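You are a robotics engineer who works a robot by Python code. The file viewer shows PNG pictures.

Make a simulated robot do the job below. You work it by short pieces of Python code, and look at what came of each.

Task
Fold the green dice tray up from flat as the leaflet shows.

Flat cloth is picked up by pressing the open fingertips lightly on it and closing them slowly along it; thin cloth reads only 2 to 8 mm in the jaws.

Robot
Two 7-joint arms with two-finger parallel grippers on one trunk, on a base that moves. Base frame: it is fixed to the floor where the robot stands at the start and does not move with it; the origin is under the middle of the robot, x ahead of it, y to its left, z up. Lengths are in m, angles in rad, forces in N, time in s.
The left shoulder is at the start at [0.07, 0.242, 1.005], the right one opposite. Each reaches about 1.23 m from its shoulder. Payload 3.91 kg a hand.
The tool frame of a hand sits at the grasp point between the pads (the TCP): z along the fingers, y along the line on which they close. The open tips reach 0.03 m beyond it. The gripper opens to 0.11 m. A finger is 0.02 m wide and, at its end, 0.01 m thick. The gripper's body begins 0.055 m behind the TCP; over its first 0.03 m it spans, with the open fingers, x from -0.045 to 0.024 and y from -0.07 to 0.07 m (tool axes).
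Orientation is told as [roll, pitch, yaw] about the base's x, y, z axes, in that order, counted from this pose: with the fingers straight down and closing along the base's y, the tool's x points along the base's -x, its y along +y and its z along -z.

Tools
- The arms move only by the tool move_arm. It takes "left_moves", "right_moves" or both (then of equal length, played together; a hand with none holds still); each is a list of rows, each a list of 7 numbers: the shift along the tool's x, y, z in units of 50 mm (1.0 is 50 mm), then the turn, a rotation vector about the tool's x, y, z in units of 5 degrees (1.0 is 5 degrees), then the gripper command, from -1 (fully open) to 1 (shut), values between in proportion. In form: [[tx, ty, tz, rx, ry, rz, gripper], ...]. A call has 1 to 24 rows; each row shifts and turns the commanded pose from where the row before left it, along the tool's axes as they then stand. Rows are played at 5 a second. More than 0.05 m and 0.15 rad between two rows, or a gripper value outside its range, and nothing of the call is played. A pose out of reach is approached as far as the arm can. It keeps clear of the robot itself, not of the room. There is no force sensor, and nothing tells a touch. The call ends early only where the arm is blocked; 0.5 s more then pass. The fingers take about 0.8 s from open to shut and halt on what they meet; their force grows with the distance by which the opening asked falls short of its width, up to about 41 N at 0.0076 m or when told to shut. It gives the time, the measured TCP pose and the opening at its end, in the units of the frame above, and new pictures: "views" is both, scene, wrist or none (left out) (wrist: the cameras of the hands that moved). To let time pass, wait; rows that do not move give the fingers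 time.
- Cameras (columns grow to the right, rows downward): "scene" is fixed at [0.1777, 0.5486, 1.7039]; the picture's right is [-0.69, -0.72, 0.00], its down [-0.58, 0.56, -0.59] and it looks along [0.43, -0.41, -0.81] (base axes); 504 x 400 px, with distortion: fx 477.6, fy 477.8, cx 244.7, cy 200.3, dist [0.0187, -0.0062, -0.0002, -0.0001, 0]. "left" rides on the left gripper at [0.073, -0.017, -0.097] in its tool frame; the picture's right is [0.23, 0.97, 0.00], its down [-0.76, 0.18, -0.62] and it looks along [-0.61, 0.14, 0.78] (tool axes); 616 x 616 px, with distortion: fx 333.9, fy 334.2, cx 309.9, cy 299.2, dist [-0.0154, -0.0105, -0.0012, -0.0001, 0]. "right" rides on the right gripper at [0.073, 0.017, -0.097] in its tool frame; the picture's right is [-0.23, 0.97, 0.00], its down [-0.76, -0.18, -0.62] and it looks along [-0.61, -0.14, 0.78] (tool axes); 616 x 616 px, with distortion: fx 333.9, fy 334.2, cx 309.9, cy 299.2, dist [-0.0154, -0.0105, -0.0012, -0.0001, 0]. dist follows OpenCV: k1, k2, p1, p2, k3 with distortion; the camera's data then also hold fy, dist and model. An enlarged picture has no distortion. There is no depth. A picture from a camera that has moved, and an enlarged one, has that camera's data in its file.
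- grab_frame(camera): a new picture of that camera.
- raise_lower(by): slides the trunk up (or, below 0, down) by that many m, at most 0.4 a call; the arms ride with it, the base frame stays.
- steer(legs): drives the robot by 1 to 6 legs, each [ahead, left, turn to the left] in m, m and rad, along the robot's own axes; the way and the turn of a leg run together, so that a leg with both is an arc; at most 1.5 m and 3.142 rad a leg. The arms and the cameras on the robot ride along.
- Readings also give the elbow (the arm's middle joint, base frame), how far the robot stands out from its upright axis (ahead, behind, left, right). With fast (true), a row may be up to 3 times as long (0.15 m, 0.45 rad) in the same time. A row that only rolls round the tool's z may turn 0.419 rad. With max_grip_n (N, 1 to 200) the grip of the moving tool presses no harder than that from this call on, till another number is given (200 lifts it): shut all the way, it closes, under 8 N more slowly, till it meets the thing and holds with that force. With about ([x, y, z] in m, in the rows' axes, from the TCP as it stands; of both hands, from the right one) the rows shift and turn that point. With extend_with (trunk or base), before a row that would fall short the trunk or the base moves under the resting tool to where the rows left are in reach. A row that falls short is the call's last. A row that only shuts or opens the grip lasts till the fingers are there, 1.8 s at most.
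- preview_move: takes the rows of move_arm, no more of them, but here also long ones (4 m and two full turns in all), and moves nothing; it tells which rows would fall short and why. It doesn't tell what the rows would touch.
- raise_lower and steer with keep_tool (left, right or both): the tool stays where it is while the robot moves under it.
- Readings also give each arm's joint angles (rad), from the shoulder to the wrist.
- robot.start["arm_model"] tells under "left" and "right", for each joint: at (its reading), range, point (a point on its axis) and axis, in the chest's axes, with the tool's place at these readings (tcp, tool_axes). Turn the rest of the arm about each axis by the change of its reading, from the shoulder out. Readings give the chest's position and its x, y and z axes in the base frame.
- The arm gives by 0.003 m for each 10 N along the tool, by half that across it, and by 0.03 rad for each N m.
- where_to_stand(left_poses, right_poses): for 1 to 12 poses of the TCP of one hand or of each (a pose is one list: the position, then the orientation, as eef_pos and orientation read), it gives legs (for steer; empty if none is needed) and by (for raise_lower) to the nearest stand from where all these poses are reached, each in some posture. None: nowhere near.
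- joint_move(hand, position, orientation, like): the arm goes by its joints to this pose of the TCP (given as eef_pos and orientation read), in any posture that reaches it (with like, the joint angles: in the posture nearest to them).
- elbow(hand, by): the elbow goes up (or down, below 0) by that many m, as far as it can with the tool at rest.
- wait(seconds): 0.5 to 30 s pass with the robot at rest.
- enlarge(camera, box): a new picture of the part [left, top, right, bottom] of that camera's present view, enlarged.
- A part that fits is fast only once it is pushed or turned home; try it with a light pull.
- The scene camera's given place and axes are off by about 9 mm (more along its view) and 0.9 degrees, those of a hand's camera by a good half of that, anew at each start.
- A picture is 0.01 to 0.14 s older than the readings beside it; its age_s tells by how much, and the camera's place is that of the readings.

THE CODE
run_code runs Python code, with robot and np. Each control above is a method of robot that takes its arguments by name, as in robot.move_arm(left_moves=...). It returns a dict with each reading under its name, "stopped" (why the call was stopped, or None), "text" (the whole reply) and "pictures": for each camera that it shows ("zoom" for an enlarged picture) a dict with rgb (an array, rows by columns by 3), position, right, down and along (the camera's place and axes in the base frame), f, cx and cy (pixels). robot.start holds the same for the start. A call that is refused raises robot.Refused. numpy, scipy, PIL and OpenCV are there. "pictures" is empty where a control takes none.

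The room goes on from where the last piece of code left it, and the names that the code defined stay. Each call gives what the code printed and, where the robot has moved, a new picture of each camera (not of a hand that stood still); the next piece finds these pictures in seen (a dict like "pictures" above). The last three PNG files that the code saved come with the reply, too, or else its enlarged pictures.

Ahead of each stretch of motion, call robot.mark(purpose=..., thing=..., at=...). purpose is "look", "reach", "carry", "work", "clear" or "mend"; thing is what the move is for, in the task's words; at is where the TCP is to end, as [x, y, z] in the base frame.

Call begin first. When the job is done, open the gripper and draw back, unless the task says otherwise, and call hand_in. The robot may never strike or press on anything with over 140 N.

Request:
begin()

```text
The code runs in /workdir/runs/start0.
time_s: 0.0
left_eef_pos: [0.6162, 0.5028, 1.0812]
left_orientation: [-0.001, 0.002, 0.0]
left_gripper_width: 0.1099
left_joint angles: [1.787, 1.307, -1.272, 1.93, 1.813, -2.014, 0.686]
left_elbow: [0.2378, 0.7553, 1.0518]
right_eef_pos: [0.7331, -0.1049, 1.0976]
right_orientation: [-0.002, 0.001, 0.001]
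right_gripper_width: 0.1099
right_joint angles: [1.695, 0.593, -1.173, 1.747, -1.379, 2.004, -1.927]
right_elbow: [0.5293, -0.5189, 1.0782]
trunk travel left (down, up): [-0.45, 0.49]
robot x, y, heading: [0.0032, 0.0012, -0.001]
stands out: [0.792, 0.27, 0.845, 0.607]
chest position: [0.0085, 0.0021, 1.0038]
chest axes: [[1.0, 0.0, -0.0087], [0.0, 1.0, -0.0025], [0.0087, 0.0025, 1.0]]
at 0 s; pictures: scene, right, left
```

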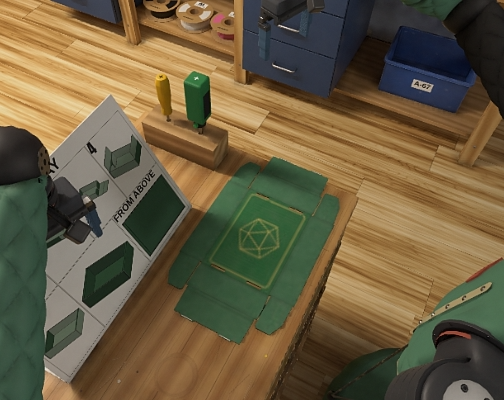

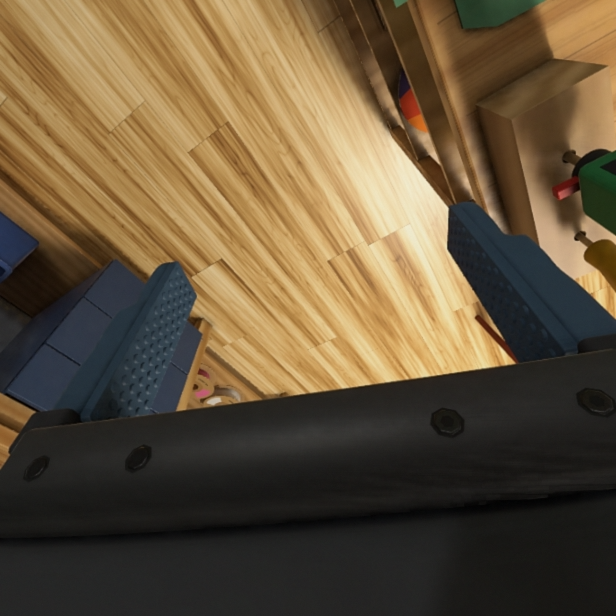

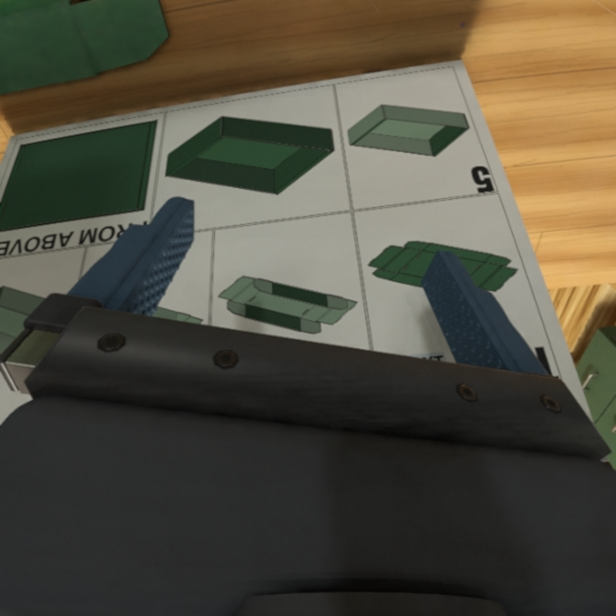

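```python
from PIL import Image
import cv2
def save(p,name):
    Image.fromarray(p['rgb']).save(name)
print(robot.start.keys())
r=robot.enlarge(camera='scene',box=[0,80,200,390]); print(r['text']); save(r['pictures']['zoom'],'a.png')
r=robot.enlarge(camera='scene',box=[150,140,360,360]); save(r['pictures']['zoom'],'b.png'); zb=r['pictures']['zoom']
r=robot.enlarge(camera='left',box=[0,50,560,400]); save(r['pictures']['zoom'],'c.png')
print({k:v for k,v in zb.items() if k!='rgb'})
print(robot.start['arm_model'])
```

```text
dict_keys(['stopped', 'text', 'time_s', 'left_eef_pos', 'left_orientation', 'left_gripper_width', 'left_joint angles', 'left_elbow', 'right_eef_pos', 'right_orientation', 'right_gripper_width', 'right_joint angles', 'right_elbow', 'trunk travel left (down, up)', 'robot x, y, heading', 'stands out', 'chest position', 'chest axes', 'pictures', 'arm_model'])
1.28 times; it has an f, cx and cy of its own
{'position': array([0.1777, 0.5486, 1.7039]), 'right': array([-0.6925, -0.7214,  0.    ]), 'down': array([-0.582 ,  0.5587, -0.5908]), 'along': array([ 0.4262, -0.4092, -0.8068]), 'f': 860.4, 'cx': 233.4, 'cy': 108.4, 'age_s': 0.019}
{'left': {'at': [1.78687, 1.30725, -1.27322, 1.93086, 1.81375, -2.01446, 0.68661], 'range': [[-1.15192, 2.96706], [-0.40143, 2.56563], [-2.56563, 2.56563], [0.03491, 2.51327], [-2.86234, 2.86234], [-2.00713, 2.00713], [-3.00197, 3.00197]], 'point': [[0.0612, 0.1533, 0.0017], [0.0612, 0.24, 0.0019], [0.1024, 0.3966, 0.0117], [0.2296, 0.7527, 0.0528], [0.3598, 0.6912, 0.1313], [0.5945, 0.4962, 0.2801], [0.5954, 0.4965, 0.2251]], 'axis': [[0.0, -1.0, -0.0025], [-0.2229, -0.0025, 0.9748], [-0.254, -0.9653, -0.0605], [0.489, -0.0742, -0.8691], [-0.6914, 0.5744, -0.4381], [-0.6338, -0.7734, -0.0137], [-0.0163, -0.0044, 0.9999]], 'slides':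 [False, False, False, False, False, False, False], 'tcp': [0.5976, 0.4971, 0.0901], 'tool_axes': [[-0.9999, 0.0, -0.0163], [-0.0001, 1.0, 0.0044], [0.0163, 0.0044, -0.9999]]}, 'right': {'at': [1.69541, 0.59411, -1.17321, 1.7469, -1.37864, 2.00416, -1.92649], 'range': [[-1.15192, 2.96706], [-0.40143, 2.56563], [-2.56563, 2.56563], [0.03491, 2.51327], [-2.86234, 2.86234], [-2.00713, 2.00713], [-3.00197, 3.00197]], 'point': [[0.0612, -0.1584, 0.0009], [0.0613, -0.245, 0.0007], [0.1945, -0.3359, 0.0183], [0.5225, -0.5196, 0.0763], [0.6049, -0.3994, 0.1516], [0.7098, -0.1112, 0.297], [0.7107, -0.111, 0.242]], 'axis': [[0.0, -1.0, -0.0025], [0.1329, 0.0025, -0.9911], [0.8213, -0.56, 0.1087], [-0.3374, -0.3231, 0.8842], [0.3091, 0.8492, 0.4283], [-0.9373, 0.3483, -0.0142], [0.0166, 0.0038, -0.9999]], 'slides': [False, False, False, False, False, False, False], 'tcp': [0.7129, -0.1105, 0.107], 'tool_axes': [[-0.9999, 0.0, -0.0166], [-0.0001, 1.0, 0.0038], [0.0166, 0.0038, -0.9999]]}}
at 0 s; pictures: a.png, b.png, c.png
```

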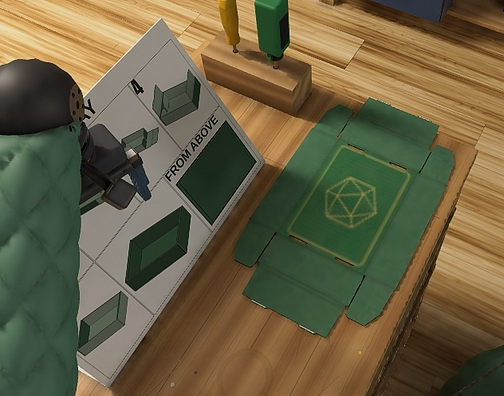

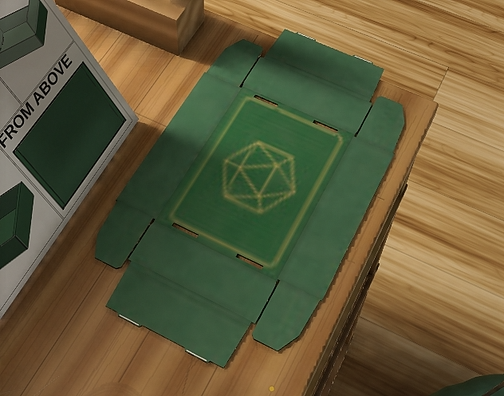

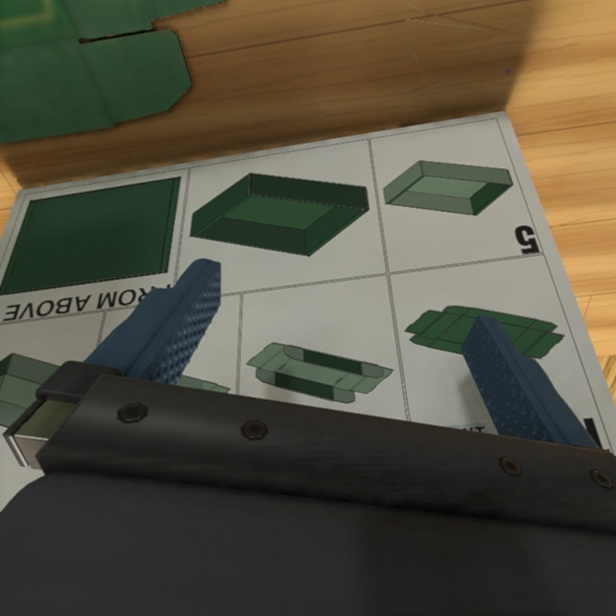

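```python
def zoom(cam,box,name,rot=0,scale=1.5):
    r=robot.enlarge(camera=cam,box=box); p=r['pictures']['zoom']
    im=Image.fromarray(p['rgb'])
    if rot: im=im.rotate(rot,expand=True,resample=Image.BICUBIC)
    if scale!=1: im=im.resize((int(im.width*scale),int(im.height*scale)),Image.BICUBIC)
    im.save(name); return p
zoom('scene',[65,115,170,215],'a.png',-50,1.3)
zoom('left',[200,200,380,380],'b.png',180,1.3)
zoom('left',[330,80,540,310],'c.png',180,1.3)
```

```text
at 0 s; pictures: a.png, b.png, c.png
```

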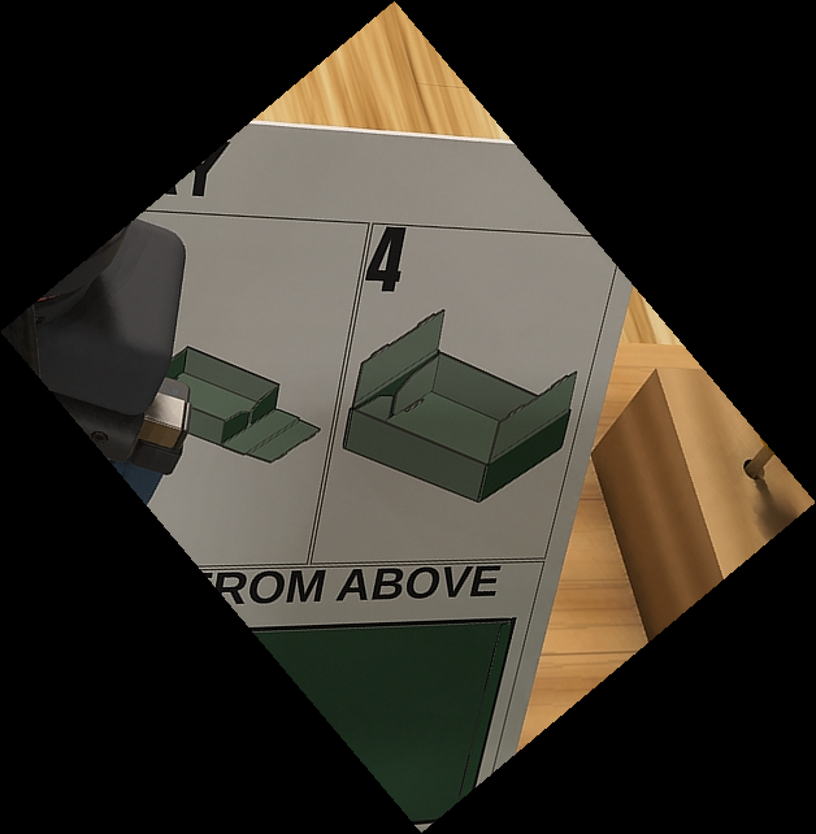

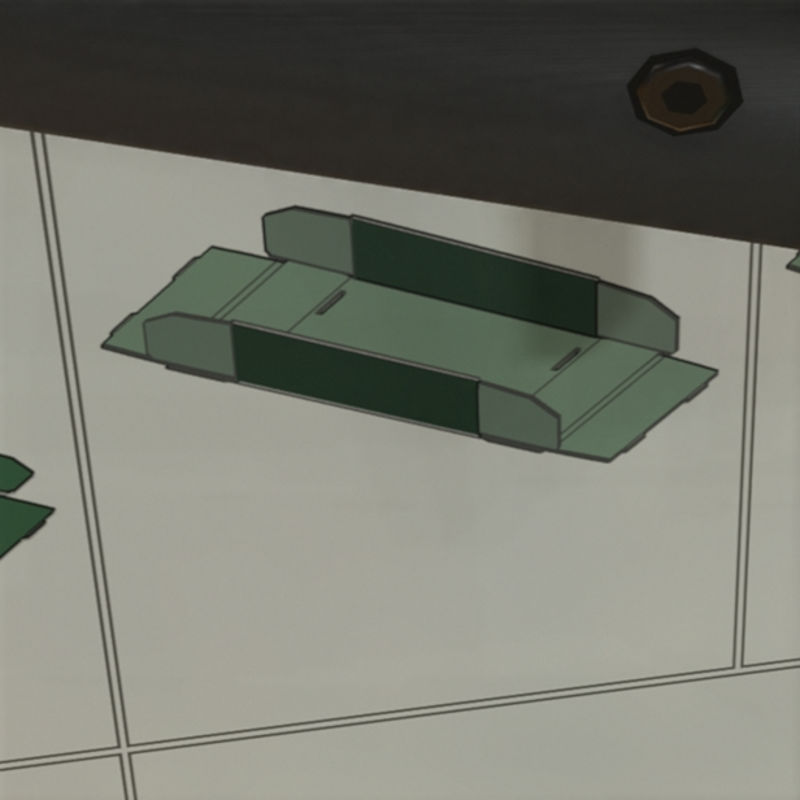

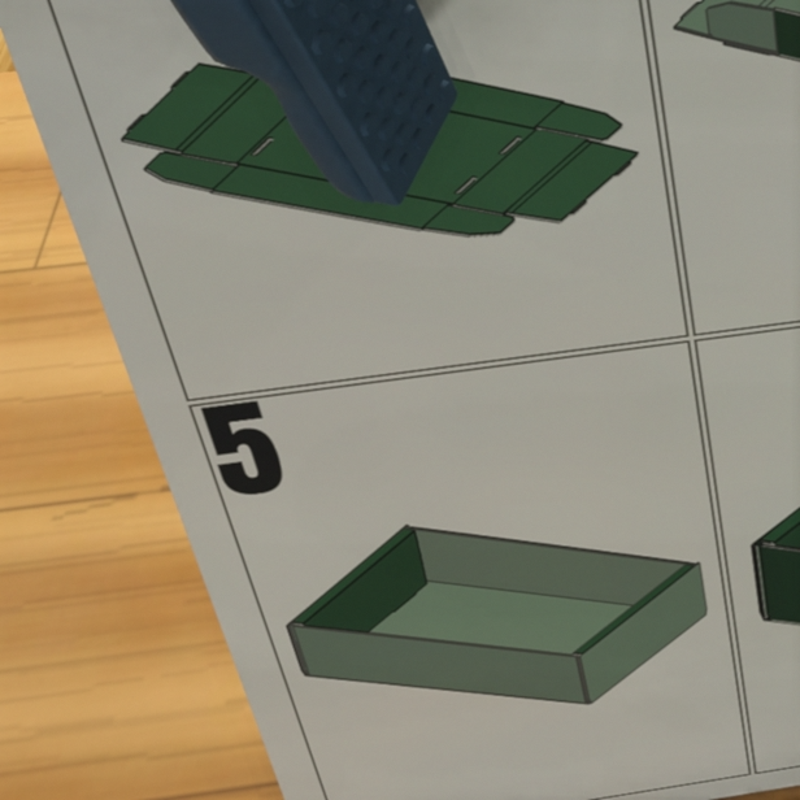

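```python
z1=zoom('scene',[160,245,290,350],'a.png',0,2)
z2=zoom('scene',[220,145,350,250],'b.png',0,2)
z3=zoom('left',[0,0,200,140],'c.png',0,1.5)
```

```text
at 0 s; pictures: a.png, b.png, c.png
```

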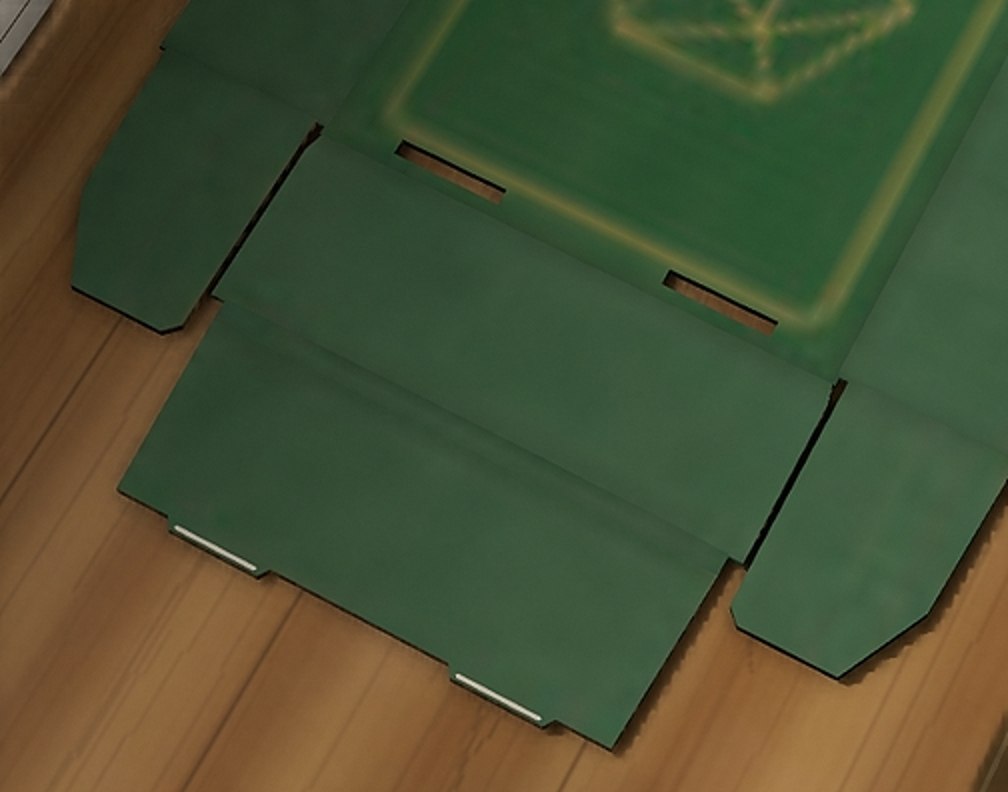

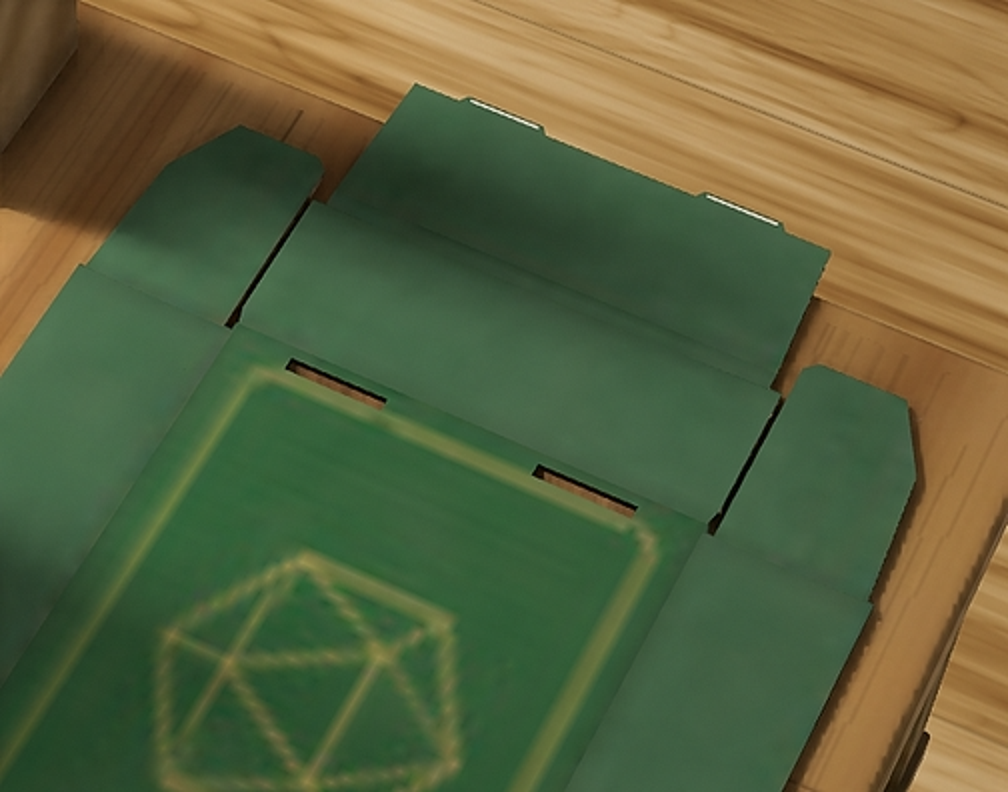

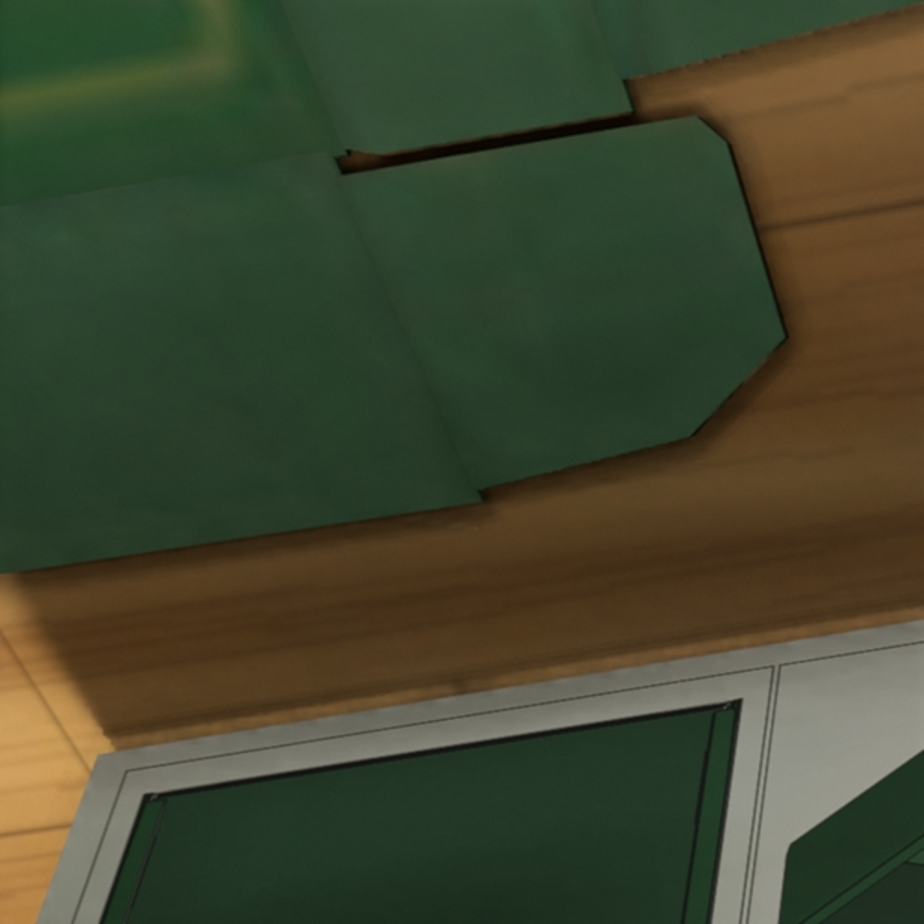

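```python
def ray(p,u,v):
    d=np.array(p['along'])+np.array(p['right'])*(u-p['cx'])/p['f']+np.array(p['down'])*(v-p['cy'])/p['f']
    return np.array(p['position']),d/np.linalg.norm(d)
def onz(p,u,v,z):
    o,d=ray(p,u,v); return o+d*(z-o[2])/d[2]
def tri(*rs):
    A=np.zeros((3,3));b=np.zeros(3)
    for o,d in rs:
        M=np.eye(3)-np.outer(d,d);A+=M;b+=M@o
    x=np.linalg.solve(A,b)
    return x,[float(np.linalg.norm((np.eye(3)-np.outer(d,d))@(x-o))) for o,d in rs]
def proj(p,X):
    d=np.array(X)-p['position']; z=d@p['along']
    return np.array([p['cx']+p['f']*(d@p['right'])/z,p['cy']+p['f']*(d@p['down'])/z])
np.set_printoptions(precision=4,suppress=True)
def uv(u,v,s): return ((u+0.5)/s-0.5,(v+0.5)/s-0.5)
pairs=[((320,124),(335,155)),((162,47),(483,502)),((72,286),(787,337)),((163,331),(728,142)),((85,186),(692,437)),((212,295),(634,112)),((184,324),(697,117))]
for a,b in pairs:
    print(tri(ray(z1,*uv(*a,2)),ray(z3,*uv(*b,1.5))))
z4=zoom('right',[380,0,616,236],'a.png',0,1.5)
z5=zoom('scene',[130,60,290,200],'b.png',0,2)
z6=zoom('scene',[0,200,504,400],'c.png',0,2)
for k in robot.start['pictures']: print(k,{a:b for a,b in robot.start['pictures'][k].items() if a!='rgb'})
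```

```text
(array([0.5648, 0.3017, 0.866 ]), [0.011607718156168055, 0.011607718156168184])
(array([0.6112, 0.3168, 0.8648]), [0.012283325031443117, 0.012283325031442987])
(array([0.5678, 0.3812, 0.885 ]), [0.009730291307489381, 0.009730291307489486])
(array([0.5455, 0.371 , 0.8785]), [0.009559964595909742, 0.009559964595909744])
(array([0.5874, 0.3619, 0.8812]), [0.011535158148516836, 0.011535158148516854])
(array([0.5458, 0.3549, 0.8743]), [0.009862676913979344, 0.009862676913979533])
(array([0.5437, 0.3657, 0.8771]), [0.00970631577701963, 0.009706315777019617])
scene {'position': array([0.1777, 0.5486, 1.7039]), 'right': array([-0.6925, -0.7214,  0.    ]), 'down': array([-0.582 ,  0.5587, -0.5908]), 'along': array([ 0.4262, -0.4092, -0.8068]), 'f': 477.6, 'cx': 244.7, 'cy': 200.3, 'fy': 477.8, 'dist': array([ 0.0187, -0.0062, -0.0002, -0.0001,  0.    ]), 'model': 'radial', 'age_s': 0.019}
right {'position': array([ 0.659 , -0.0882,  1.1971]), 'right': array([ 0.2273,  0.9738, -0.0014]), 'down': array([ 0.7615, -0.1769,  0.6235]), 'along': array([ 0.607 , -0.1429, -0.7818]), 'f': 333.9, 'cx': 309.9, 'cy': 299.2, 'fy': 334.2, 'dist': array([-0.0154, -0.0105, -0.0012, -0.0001,  0.    ]), 'model': 'radial', 'age_s': 0.023}
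left {'position': array([0.5439, 0.4866, 1.1783]), 'right': array([-0.2281,  0.9736,  0.0012]), 'down': array([0.7628, 0.1779, 0.6218]), 'along': array([ 0.6052,  0.1428, -0.7832]), 'f': 333.9, 'cx': 309.9, 'cy': 299.2, 'fy': 334.2, 'dist': array([-0.0154, -0.0105, -0.0012, -0.0001,  0.    ]), 'model': 'radial', 'age_s': 0.032}
at 0 s; pictures: a.png, b.png, c.png
```

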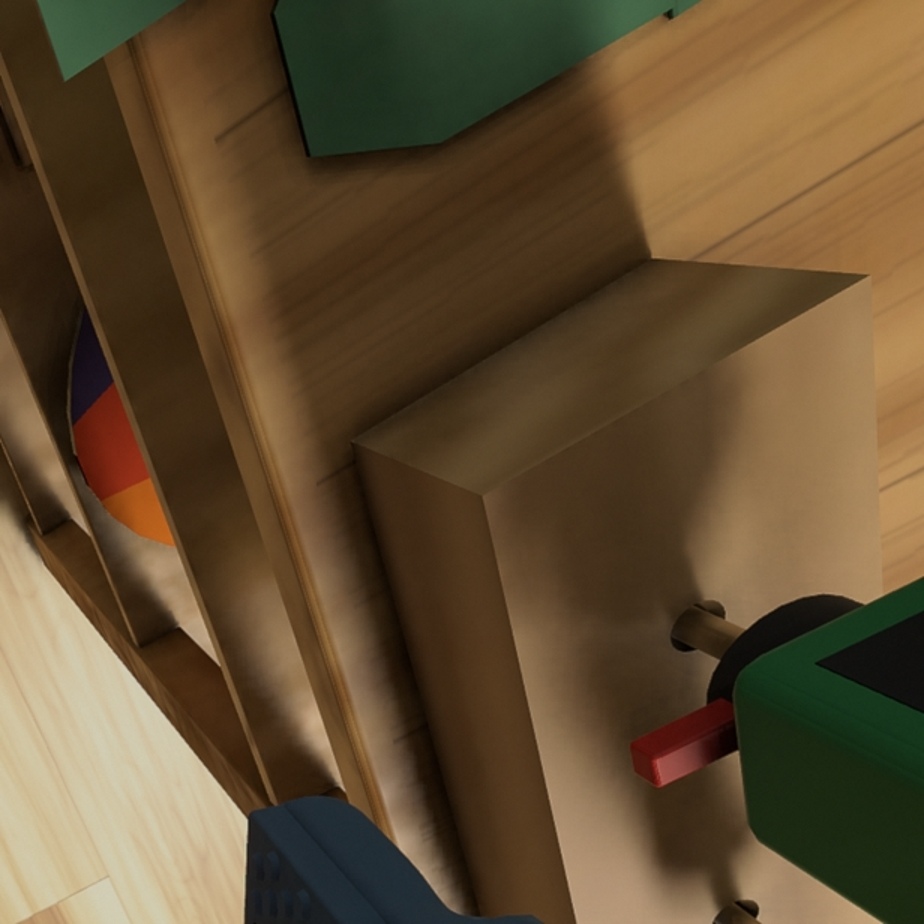

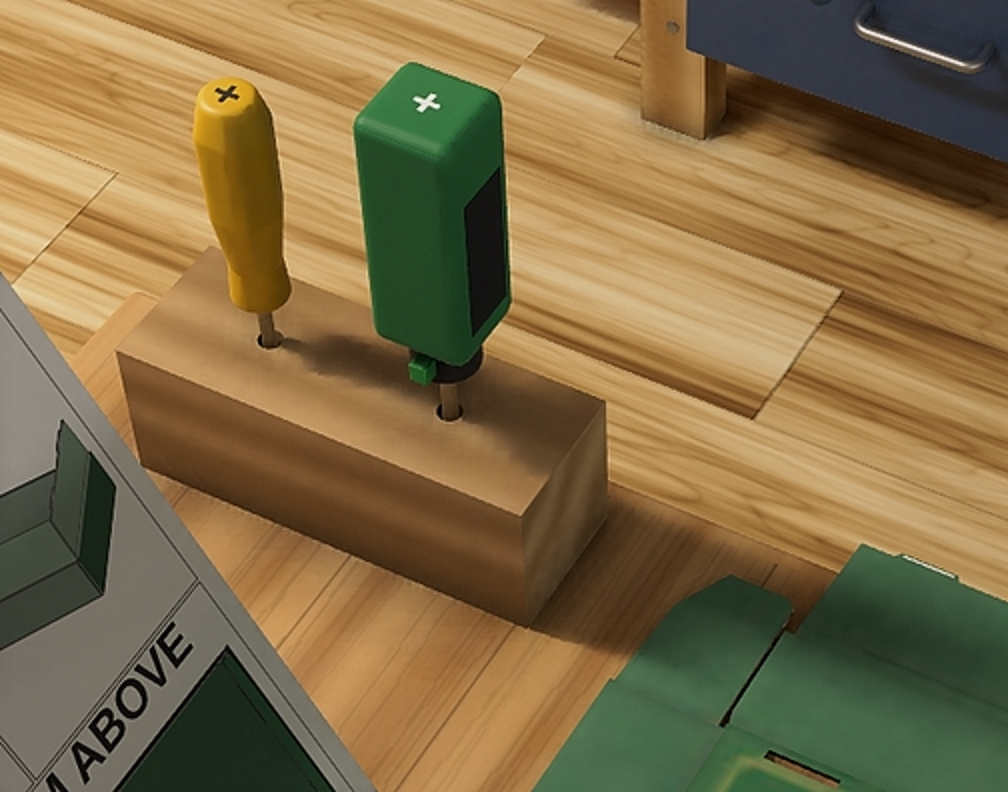

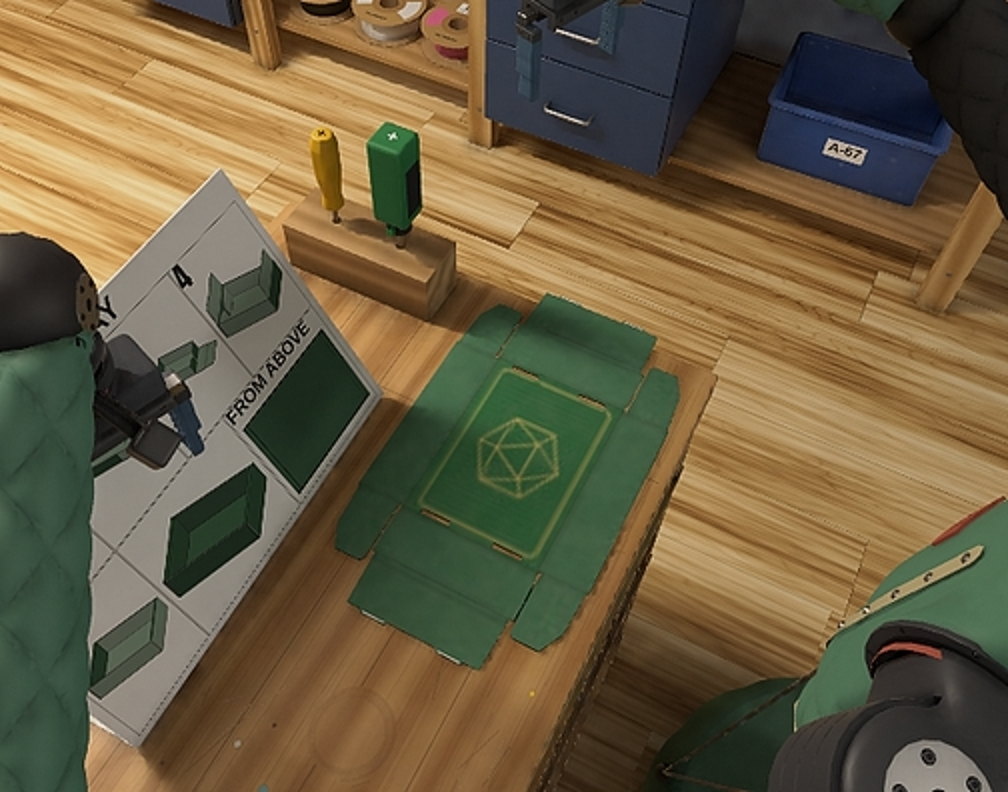

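```python
pairsR=[((729,575),(310,156)),((671,606),(439,144)),((611,680),(672,18)),((863,544),(65,80)),((529,626),(651,259)),((523,515),(870,275)),((606,402),(483,495)),((608,513),(353,444)),((449,412),(698,626))]
for a,b in pairsR:
    print(tri(ray(z5,*uv(*a,2)),ray(z4,*uv(*b,1.5))))
z7=zoom('scene',[245,0,325,65],'a.png',0,2)
z8=zoom('scene',[45,170,125,245],'b.png',0,2)
z9=zoom('left',[0,0,616,616],'c.png',0,1.5)
S=robot.start
for h,z in (('right',z7),('left',z8)):
    P=np.array(S[h+'_eef_pos'])
    for s in (-1,1):
        print(h,s,proj(z,P+[0,s*0.06,-0.03])*2)
```

```text
(array([0.687 , 0.0342, 0.8625]), [0.00723314533473437, 0.007233145334734337])
(array([0.6918, 0.062 , 0.8608]), [0.007685150136849667, 0.0076851501368497])
(array([0.6812, 0.1059, 0.8605]), [0.007018640086945503, 0.0070186400869453125])
(array([ 0.6615, -0.017 ,  0.864 ]), [0.006135884492478099, 0.006135884492478009])
(array([0.7239, 0.1112, 0.8601]), [0.007561203981039041, 0.0075612039810389435])
(array([0.7233, 0.1115, 0.9272]), [0.006772743692970819, 0.00677274369297078])
(array([0.7455, 0.0477, 0.9271]), [0.006848139334805089, 0.006848139334805166])
(array([0.7462, 0.0475, 0.8615]), [0.007276555508585456, 0.007276555508585533])
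(array([0.7838, 0.0969, 0.9265]), [0.007486491569204341, 0.007486491569204273])
right -1 [741.203  501.9812]
right 1 [267.4291 800.8505]
left -1 [671.22   795.1177]
left 1 [ -51.1072 1306.0722]
at 0 s; pictures: a.png, b.png, c.png
```

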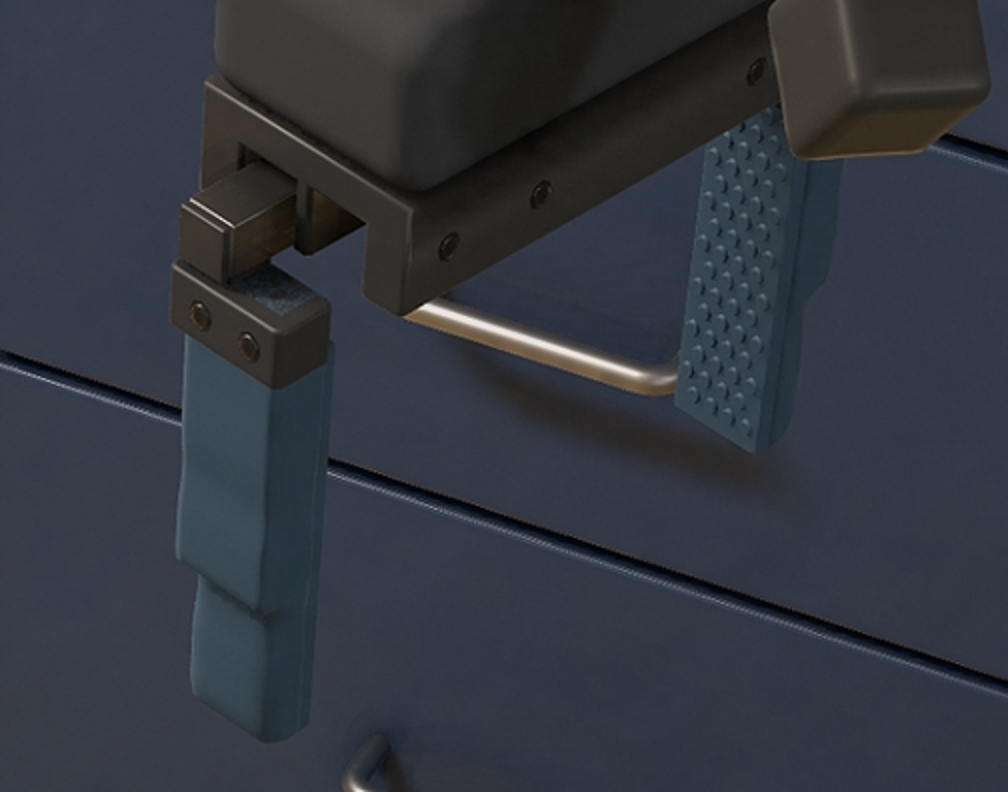

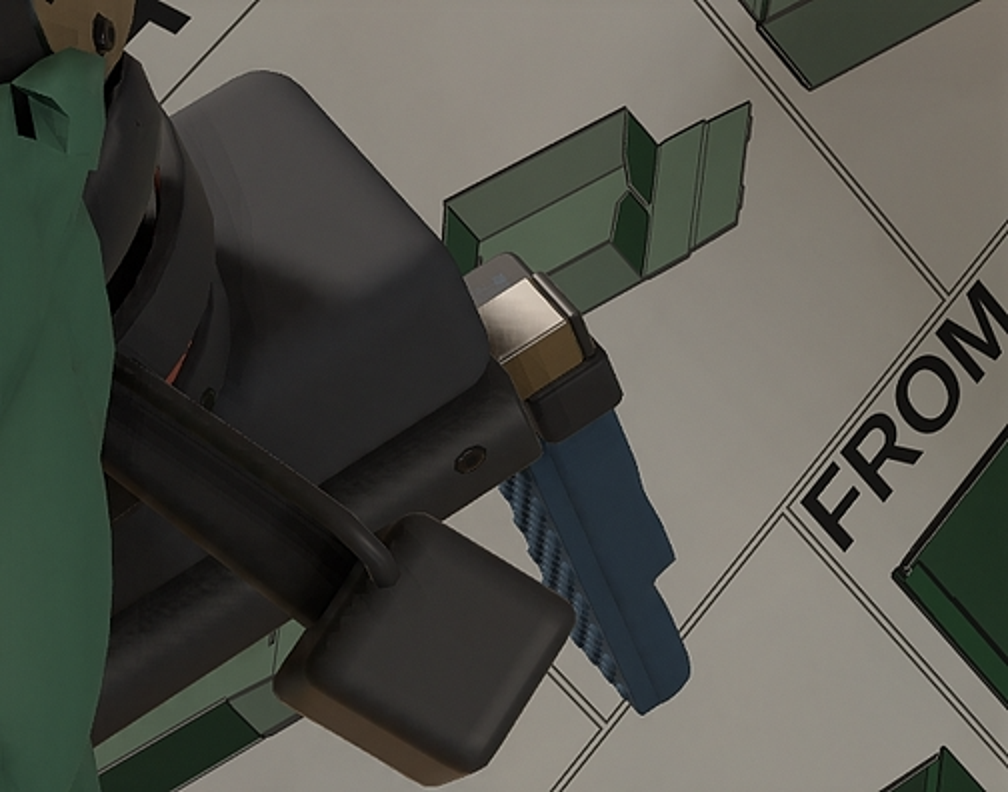

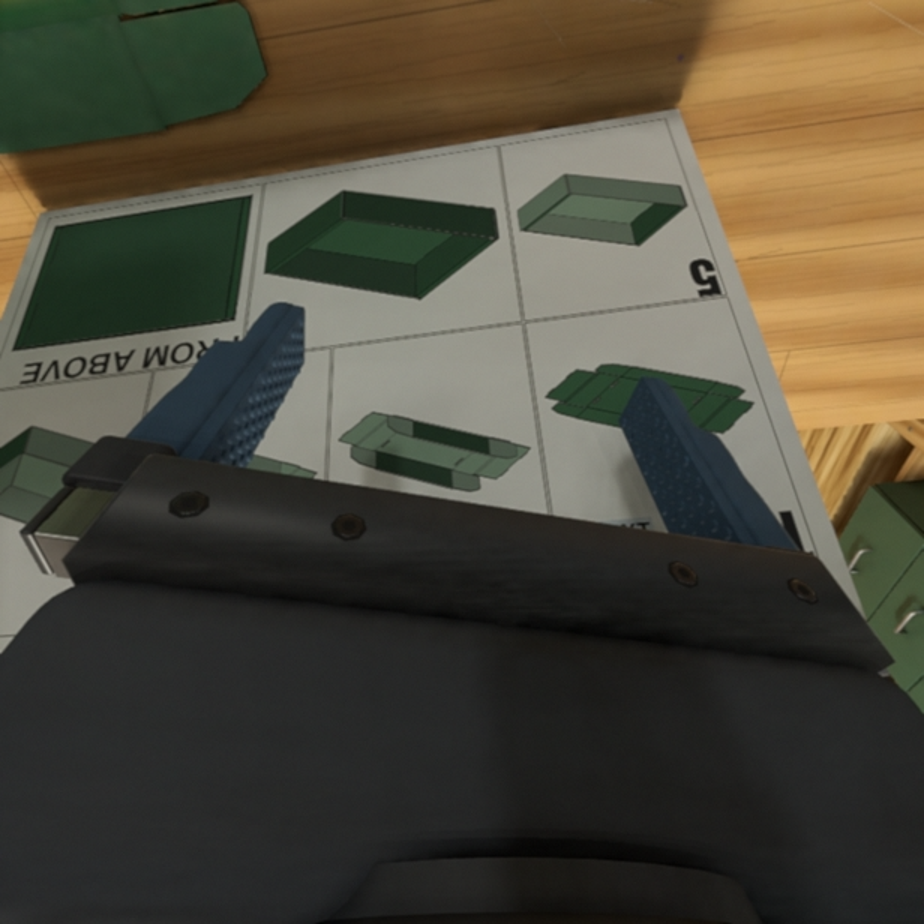

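```python
def zraw(cam,box): return robot.enlarge(camera=cam,box=box)['pictures']['zoom']
fR1=zraw('right',[125,225,230,330]); fR2=zraw('right',[415,175,520,280])
fL1=zraw('left',[135,170,240,275]); fL2=zraw('left',[390,220,495,325])
Image.fromarray(np.hstack([fR1['rgb'],fR2['rgb']])).save('a.png')
Image.fromarray(np.hstack([fL1['rgb'],fL2['rgb']])).save('b.png')
from scipy.spatial.transform import Rotation as Rot
R0=np.diag([-1.,1,-1])
def Rof(o): return Rot.from_euler('xyz',o).as_matrix()@R0
def oof(R): return Rot.from_matrix(R@R0.T).as_euler('xyz')
for h,(a,b) in (('right',(fR1,fR2)),('left',(fL1,fL2))):
    P=np.array(S[h+'_eef_pos']);R=Rof(S[h+'_orientation'])
    for s,z in ((-1,a),(1,b)):
        print(h,s,[proj(z,P+R@[x,s*0.055,0.03]) for x in (0.01,-0.01)])
```

```text
right -1 [array([369.0646, 187.2166]), array([476.6469, 387.0754])]
right 1 [array([135.0822, 169.7136]), array([133.4895, 414.2986])]
left -1 [array([254.4155, 189.3899]), array([257.7413, 442.1962])]
left 1 [array([256.7294, 214.1924]), array([146.3999, 418.0664])]
at 0 s; pictures: a.png, b.png
```

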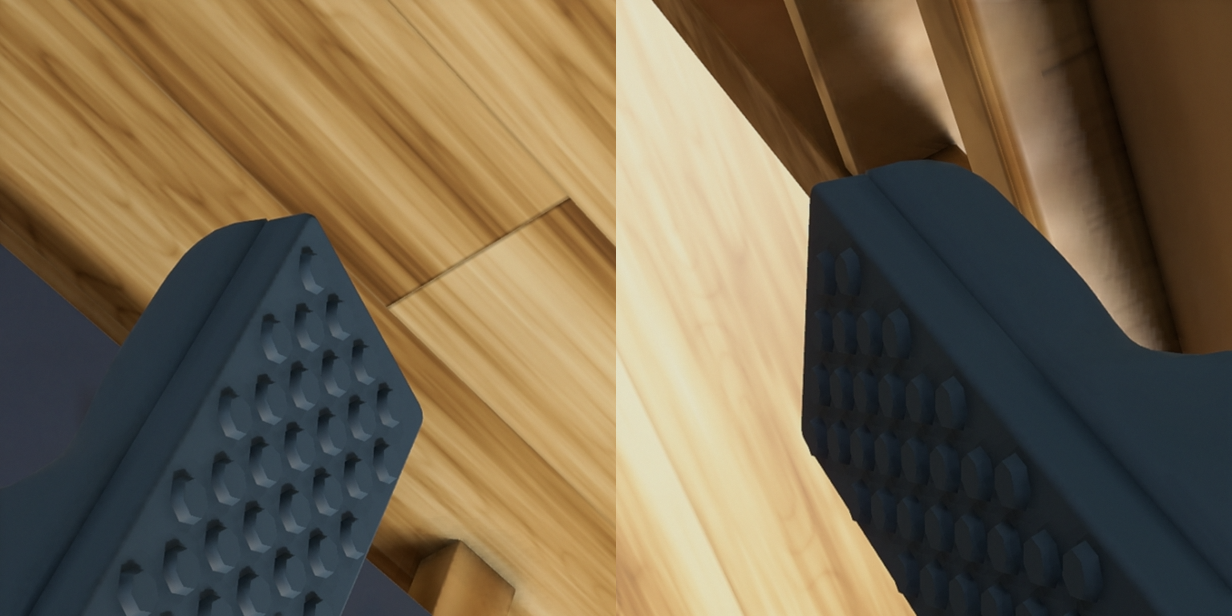

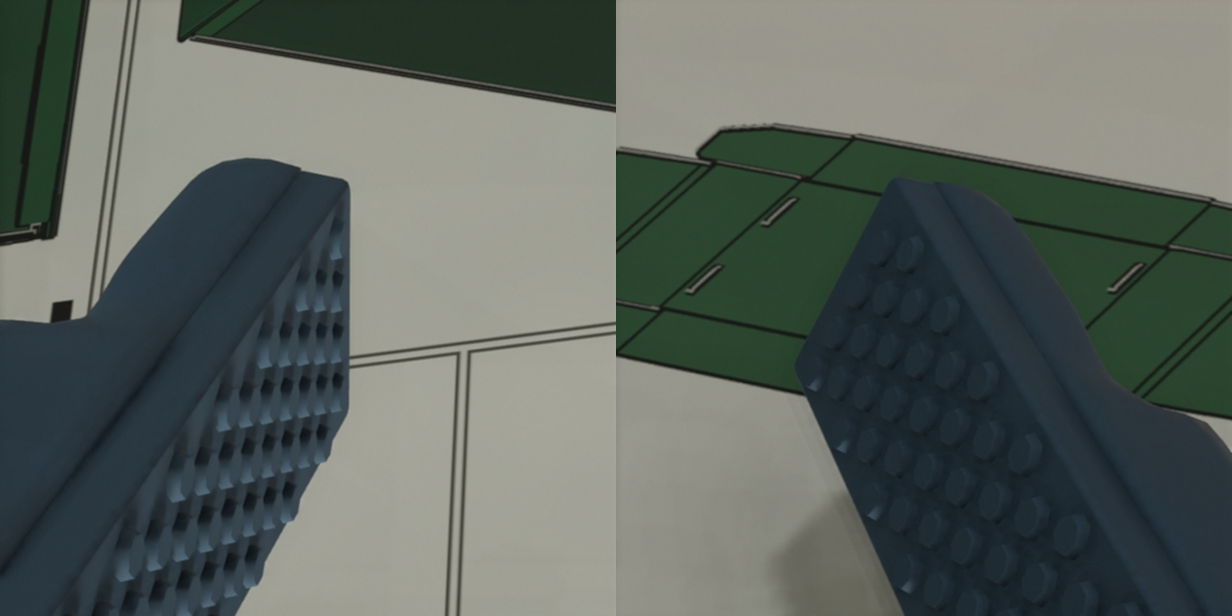

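```python
from scipy.optimize import least_squares
# observations: (cam, picture, u, v)
def corr(p,cam,x,hand_pose=None):
    # x: 6 params in camera's own axes (shift, rotvec)
    B=np.array([p['right'],p['down'],p['along']]).T
    U,_,Vt=np.linalg.svd(B);B=U@Vt
    B2=B@Rot.from_rotvec(x[3:]).as_matrix()
    q=dict(p);q['position']=np.array(p['position'])+B@x[:3];q['right'],q['down'],q['along']=B2.T
    return q
tracks=[]
for a,b in pairs: tracks.append([('scene',z1,uv(*a,2)),('left',z3,uv(*b,1.5))])
for a,b in pairsR: tracks.append([('scene',z5,uv(*a,2)),('right',z4,uv(*b,1.5))])
for a,b in [((382,396),(44,210)),((138,745),(678,109)),((298,492),(252,196)),((325,329),(13,350)),((244,431),(236,320)),((118,550),(524,322))]:
    tracks.append([('scene',z6,uv(*a,2)),('left',z9,uv(*b,1.5))])
fing=[('right','right',fR1,-1,1,(312,213)),('right','right',fR1,-1,-1,(424,418)),('right','right',fR2,1,1,(197,184)),('right','right',fR2,1,-1,(186,440)),
('left','left',fL1,-1,1,(348,181)),('left','left',fL1,-1,-1,(349,415)),('left','left',fL2,1,1,(278,178)),('left','left',fL2,1,-1,(179,370)),
('scene','right',z7,-1,-1,uv(675,404,2)),('scene','right',z7,-1,1,uv(757,453,2)),('scene','right',z7,1,1,uv(308,727,2)),('scene','left',z8,-1,1,uv(641,714,2))]
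ci={'scene':0,'left':1,'right':2}
def res(x,show=False):
    C=x[:18].reshape(3,6); tip,hw,dy,zt=x[18:22]; r=[]
    r+=list(C[0]/[.005,.005,.008,.009,.009,.009])
    for i in (1,2): r+=list(C[i]/[.003,.003,.005,.005,.005,.005])
    r+=[(tip-.03)/.003,(hw-.01)/.001,dy/.001]
    for k,t in enumerate(tracks):
        qs=[(corr(p,c,C[ci[c]]),u) for c,p,u in t]
        X,e=tri(*[ray(q,*u) for q,u in qs])
        for q,u in qs: r+=list((proj(q,X)-u)/1.0)
        if k in (0,7+4,7+7): r.append((X[2]-zt-(0.002 if k==0 else 0))/0.001)
        if show: print(k,X,np.round(e,4))
    for c,h,p,s,sx,u in fing:
        X=np.array(S[h+'_eef_pos'])+Rof(S[h+'_orientation'])@[sx*hw,s*(0.055+dy),tip]
        e=proj(corr(p,c,C[ci[c]]),X)-u
        r+=list(e/(4 if c!='scene' else 3))
        if show: print(c,h,s,sx,e)
    return np.array(r)
x0=np.zeros(22);x0[18:]=[.03,.01,0,.86]
sol=least_squares(res,x0,x_scale=0.01);print(sol.cost);print(sol.x[:18].reshape(3,6),sol.x[18:]);res(sol.x,True)
print(np.sqrt(np.diag(np.linalg.inv(sol.jac.T@sol.jac))))
```

```text
24.381243891694133
[[ 0.0036  0.0039 -0.0101 -0.0146  0.005  -0.0208]
 [-0.0043  0.0031 -0.0078 -0.0035 -0.0021  0.0082]
 [-0.0004 -0.0032  0.0094 -0.0009  0.0052 -0.0049]] [0.0298 0.0097 0.0004 0.8382]
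0 [0.559  0.2919 0.8407] [0.0001 0.0001]
1 [0.6093 0.3068 0.8355] [0.0003 0.0003]
2 [0.5678 0.3698 0.8376] [0.0001 0.0001]
3 [0.5415 0.3603 0.8376] [0. 0.]
4 [0.5886 0.3497 0.8372] [0.0005 0.0005]
5 [0.541  0.3442 0.8373] [0.0002 0.0002]
6 [0.5393 0.3551 0.8376] [0.0001 0.0001]
7 [0.6847 0.0347 0.839 ] [0.0003 0.0003]
8 [0.6892 0.0632 0.8378] [0.0006 0.0006]
9 [0.6776 0.1081 0.8382] [0.0003 0.0003]
10 [ 0.6592 -0.0185  0.8395] [0.0003 0.0003]
11 [0.7214 0.114  0.8377] [0. 0.]
12 [0.7212 0.1142 0.9075] [0.0002 0.0002]
13 [0.7448 0.0492 0.9066] [0. 0.]
14 [0.7452 0.0489 0.8383] [0.0001 0.0001]
15 [0.783  0.0998 0.9066] [0.0002 0.0002]
16 [0.6733 0.223  0.8446] [0.0003 0.0003]
17 [0.5297 0.6112 0.8471] [0.0005 0.0005]
18 [0.6299 0.3651 0.8607] [0.0001 0.0001]
19 [0.7267 0.2469 0.9334] [0.001 0.001]
20 [0.6768 0.3799 0.9364] [0.0004 0.0004]
21 [0.6296 0.5326 0.9674] [0.0006 0.0006]
right right -1 1 [-0.4992  1.1685]
right right -1 -1 [1.7947 1.1486]
right right 1 1 [-1.8372 -0.1337]
right right 1 -1 [ 0.2715 -2.9112]
left left -1 1 [ 1.047  -1.1233]
left left -1 -1 [-2.1093 -0.7577]
left left 1 1 [2.305  1.8017]
left left 1 -1 [-1.3475  1.5215]
scene right -1 -1 [-0.9689  0.31  ]
scene right -1 1 [-2.1481  0.7279]
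scene right 1 1 [ 1.5274 -1.6507]
scene left -1 1 [1.4589 0.9679]
[0.0034 0.0033 0.0023 0.0033 0.0034 0.002  0.0006 0.0013 0.0019 0.0036
 0.0034 0.002  0.0007 0.0013 0.0018 0.0037 0.0043 0.002  0.002  0.0001
 0.0005 0.0026]
at 0 s; pictures: none, as the robot has not moved
```

```python
CAL=sol.x[:18].reshape(3,6).copy()
def cc(p,cam): return corr(p,cam,CAL[ci[cam]])
ZT=0.838
def ortho(p,xr,yr,z,res=0.0005):
    xs=np.arange(xr[1],xr[0],-res);ys=np.arange(yr[1],yr[0],-res)
    X,Y=np.meshgrid(xs,ys,indexing='ij');P=np.stack([X,Y,np.full_like(X,z)],-1)-p['position']
    zz=P@p['along'];u=p['cx']+p['f']*(P@p['right'])/zz;v=p['cy']+p['f']*(P@p['down'])/zz
    im=cv2.remap(np.ascontiguousarray(p['rgb']),u.astype('f4'),v.astype('f4'),cv2.INTER_CUBIC)
    for x in np.arange(np.ceil(xr[0]/.05)*.05,xr[1],.05):
        r=int((xr[1]-x)/res);cv2.putText(im,'%.2f'%x,(0,r),0,.45,(255,255,255),1)
        for y in np.arange(np.ceil(yr[0]/.05)*.05,yr[1],.05):
            c=int((yr[1]-y)/res);cv2.drawMarker(im,(c,r),(255,255,255),0,6,1);cv2.putText(im,'%.2f'%y,(c,12),0,.45,(255,255,255),1)
    return im
Image.fromarray(ortho(cc(z6,'scene'),(0.25,0.9),(-0.15,0.7),ZT,0.0008)).save('a.png')
q1=cc(z1,'scene');q2=cc(z2,'scene')
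pts={}
for n,u in dict(baseLF=(320,124),baseLN=(840,381),wallLF=(162,47),earLF1=(85,186),earLF2=(72,286),earLF3=(163,331),earLF4=(184,324),endLF=(212,295),endLN=(746,565),inLF0=(224,300),inLN0=(728,556),inLF=(118,488),inLN=(612,748),tabL1a=(170,530),tabL1b=(258,575),tabL2a=(450,678),tabL2b=(543,725),earLN1=(928,614),earLN2=(838,677),earLN3=(735,625),earLN4=(730,608),slot1a=(403,141),slot1b=(507,190),slot1c=(500,204),slot1d=(395,153),slot2a=(670,270),slot2b=(778,322),slot2d=(662,283)).items():
    pts[n]=onz(q1,*uv(*u,2),ZT+0.002)
for n,u in dict(baseRF=(232,326),baseRN=(712,533),wallRF=(79,264),wallRN=(873,603),earRF1=(168,164),earRF2=(240,125),earRF3=(319,156),endRF=(312,199),endRN=(783,397),inRF=(415,83),inRN=(831,252),tabR1a=(468,96),tabR2b=(781,223),earRN1=(917,478),earRN2=(908,400),earRN3=(818,364),slot3a=(292,359),slot3b=(387,399),slot3d=(286,370),slot4a=(538,464),slot4b=(638,507)).items():
    pts[n]=onz(q2,*uv(*u,2),ZT+0.002)
Cb=np.mean([pts[k] for k in ('baseLF','baseLN','baseRF','baseRN')],0)
ev=pts['baseLF']+pts['baseLN']-pts['baseRF']-pts['baseRN'];ev/=np.linalg.norm(ev)
eu=np.array([ev[1],-ev[0],0]);print(Cb,np.degrees(np.arctan2(eu[1],eu[0])))
for n,P in pts.items(): print(n,P[:2],np.round([(P-Cb)@eu*1000,(P-Cb)@ev*1000],1))
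```

```text
[0.5197 0.1655 0.84  ] 18.991485442636492
baseLF [0.5594 0.2917] [ 78.5 106.4]
baseLN [0.4108 0.2406] [-78.5 106.4]
wallLF [0.6068 0.3083] [128.8 106.6]
earLF1 [0.5875 0.3499] [124.1 152.3]
earLF2 [0.5666 0.3704] [111.  178.4]
earLF3 [0.5404 0.3608] [ 83.2 177.9]
earLF4 [0.5383 0.3556] [ 79.4 173.6]
endLF [0.5398 0.345 ] [ 77.4 163.2]
endLN [0.3915 0.293 ] [-79.7 162.3]
inLF0 [0.5365 0.3436] [ 73.9 162.9]
inLN0 [0.3963 0.2947] [-74.7 162.3]
inLF [0.5143 0.3962] [ 69.9 219.9]
inLN [0.3802 0.3493] [-72.2 219.1]
tabL1a [0.4966 0.3935] [ 52.3 223.1]
tabL1b [0.4725 0.3847] [ 26.7 222.6]
tabL2a [0.4201 0.3668] [-28.7 222.7]
tabL2b [0.3958 0.3578] [-54.6 222.1]
earLN1 [0.3515 0.2684] [-125.5  152. ]
earLN2 [0.3554 0.2963] [-112.9  177.1]
earLN3 [0.3822 0.3058] [-84.4 177.4]
earLN4 [0.3862 0.3037] [-81.3 174.1]
slot1a [0.5403 0.2785] [ 56.2 100.1]
slot1b [0.5103 0.2676] [24.3 99.6]
slot1c [0.5085 0.2717] [ 23.9 104.1]
slot1d [0.539  0.2824] [ 56.3 104.3]
slot2a [0.4637 0.2515] [-25.   99.5]
slot2b [0.4336 0.2409] [-56.9  99.3]
slot2d [0.4623 0.2556] [-24.9 103.9]
baseRF [0.6286 0.0907] [  78.6 -106.2]
baseRN [0.4801 0.0391] [ -78.6 -106.6]
wallRF [0.6773 0.109 ] [ 130.6 -104.7]
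wallRN [0.4326 0.0228] [-128.8 -106.6]
earRF1 [0.6879 0.0622] [ 125.4 -152.5]
earRF2 [0.6843 0.0347] [ 113.1 -177.3]
earRF3 [0.6586 0.0251] [  85.6 -178. ]
endRF [0.6477 0.0387] [  79.7 -161.6]
endRN [ 0.4986 -0.0127] [ -78.  -161.7]
inRF [ 0.6596 -0.0184] [  72.4 -219.4]
inRN [ 0.5253 -0.0649] [ -69.8 -219.7]
tabR1a [ 0.6444 -0.027 ] [  55.3 -222.6]
tabR2b [ 0.5432 -0.062 ] [ -51.8 -222.8]
earRN1 [ 0.4524 -0.0199] [-124.  -153.4]
earRN2 [ 0.4726 -0.0396] [-111.3 -178.6]
earRN3 [ 0.4996 -0.0297] [ -82.5 -178.1]
slot3a [0.6075 0.0859] [  57.1 -103.9]
slot3b [0.5778 0.0752] [  25.5 -104.3]
slot3d [0.6058 0.09  ] [ 56.8 -99.4]
slot4a [0.5311 0.0589] [ -23.9 -104.5]
slot4b [0.5008 0.0483] [ -56.  -104.6]
at 0 s; pictures: a.png
```

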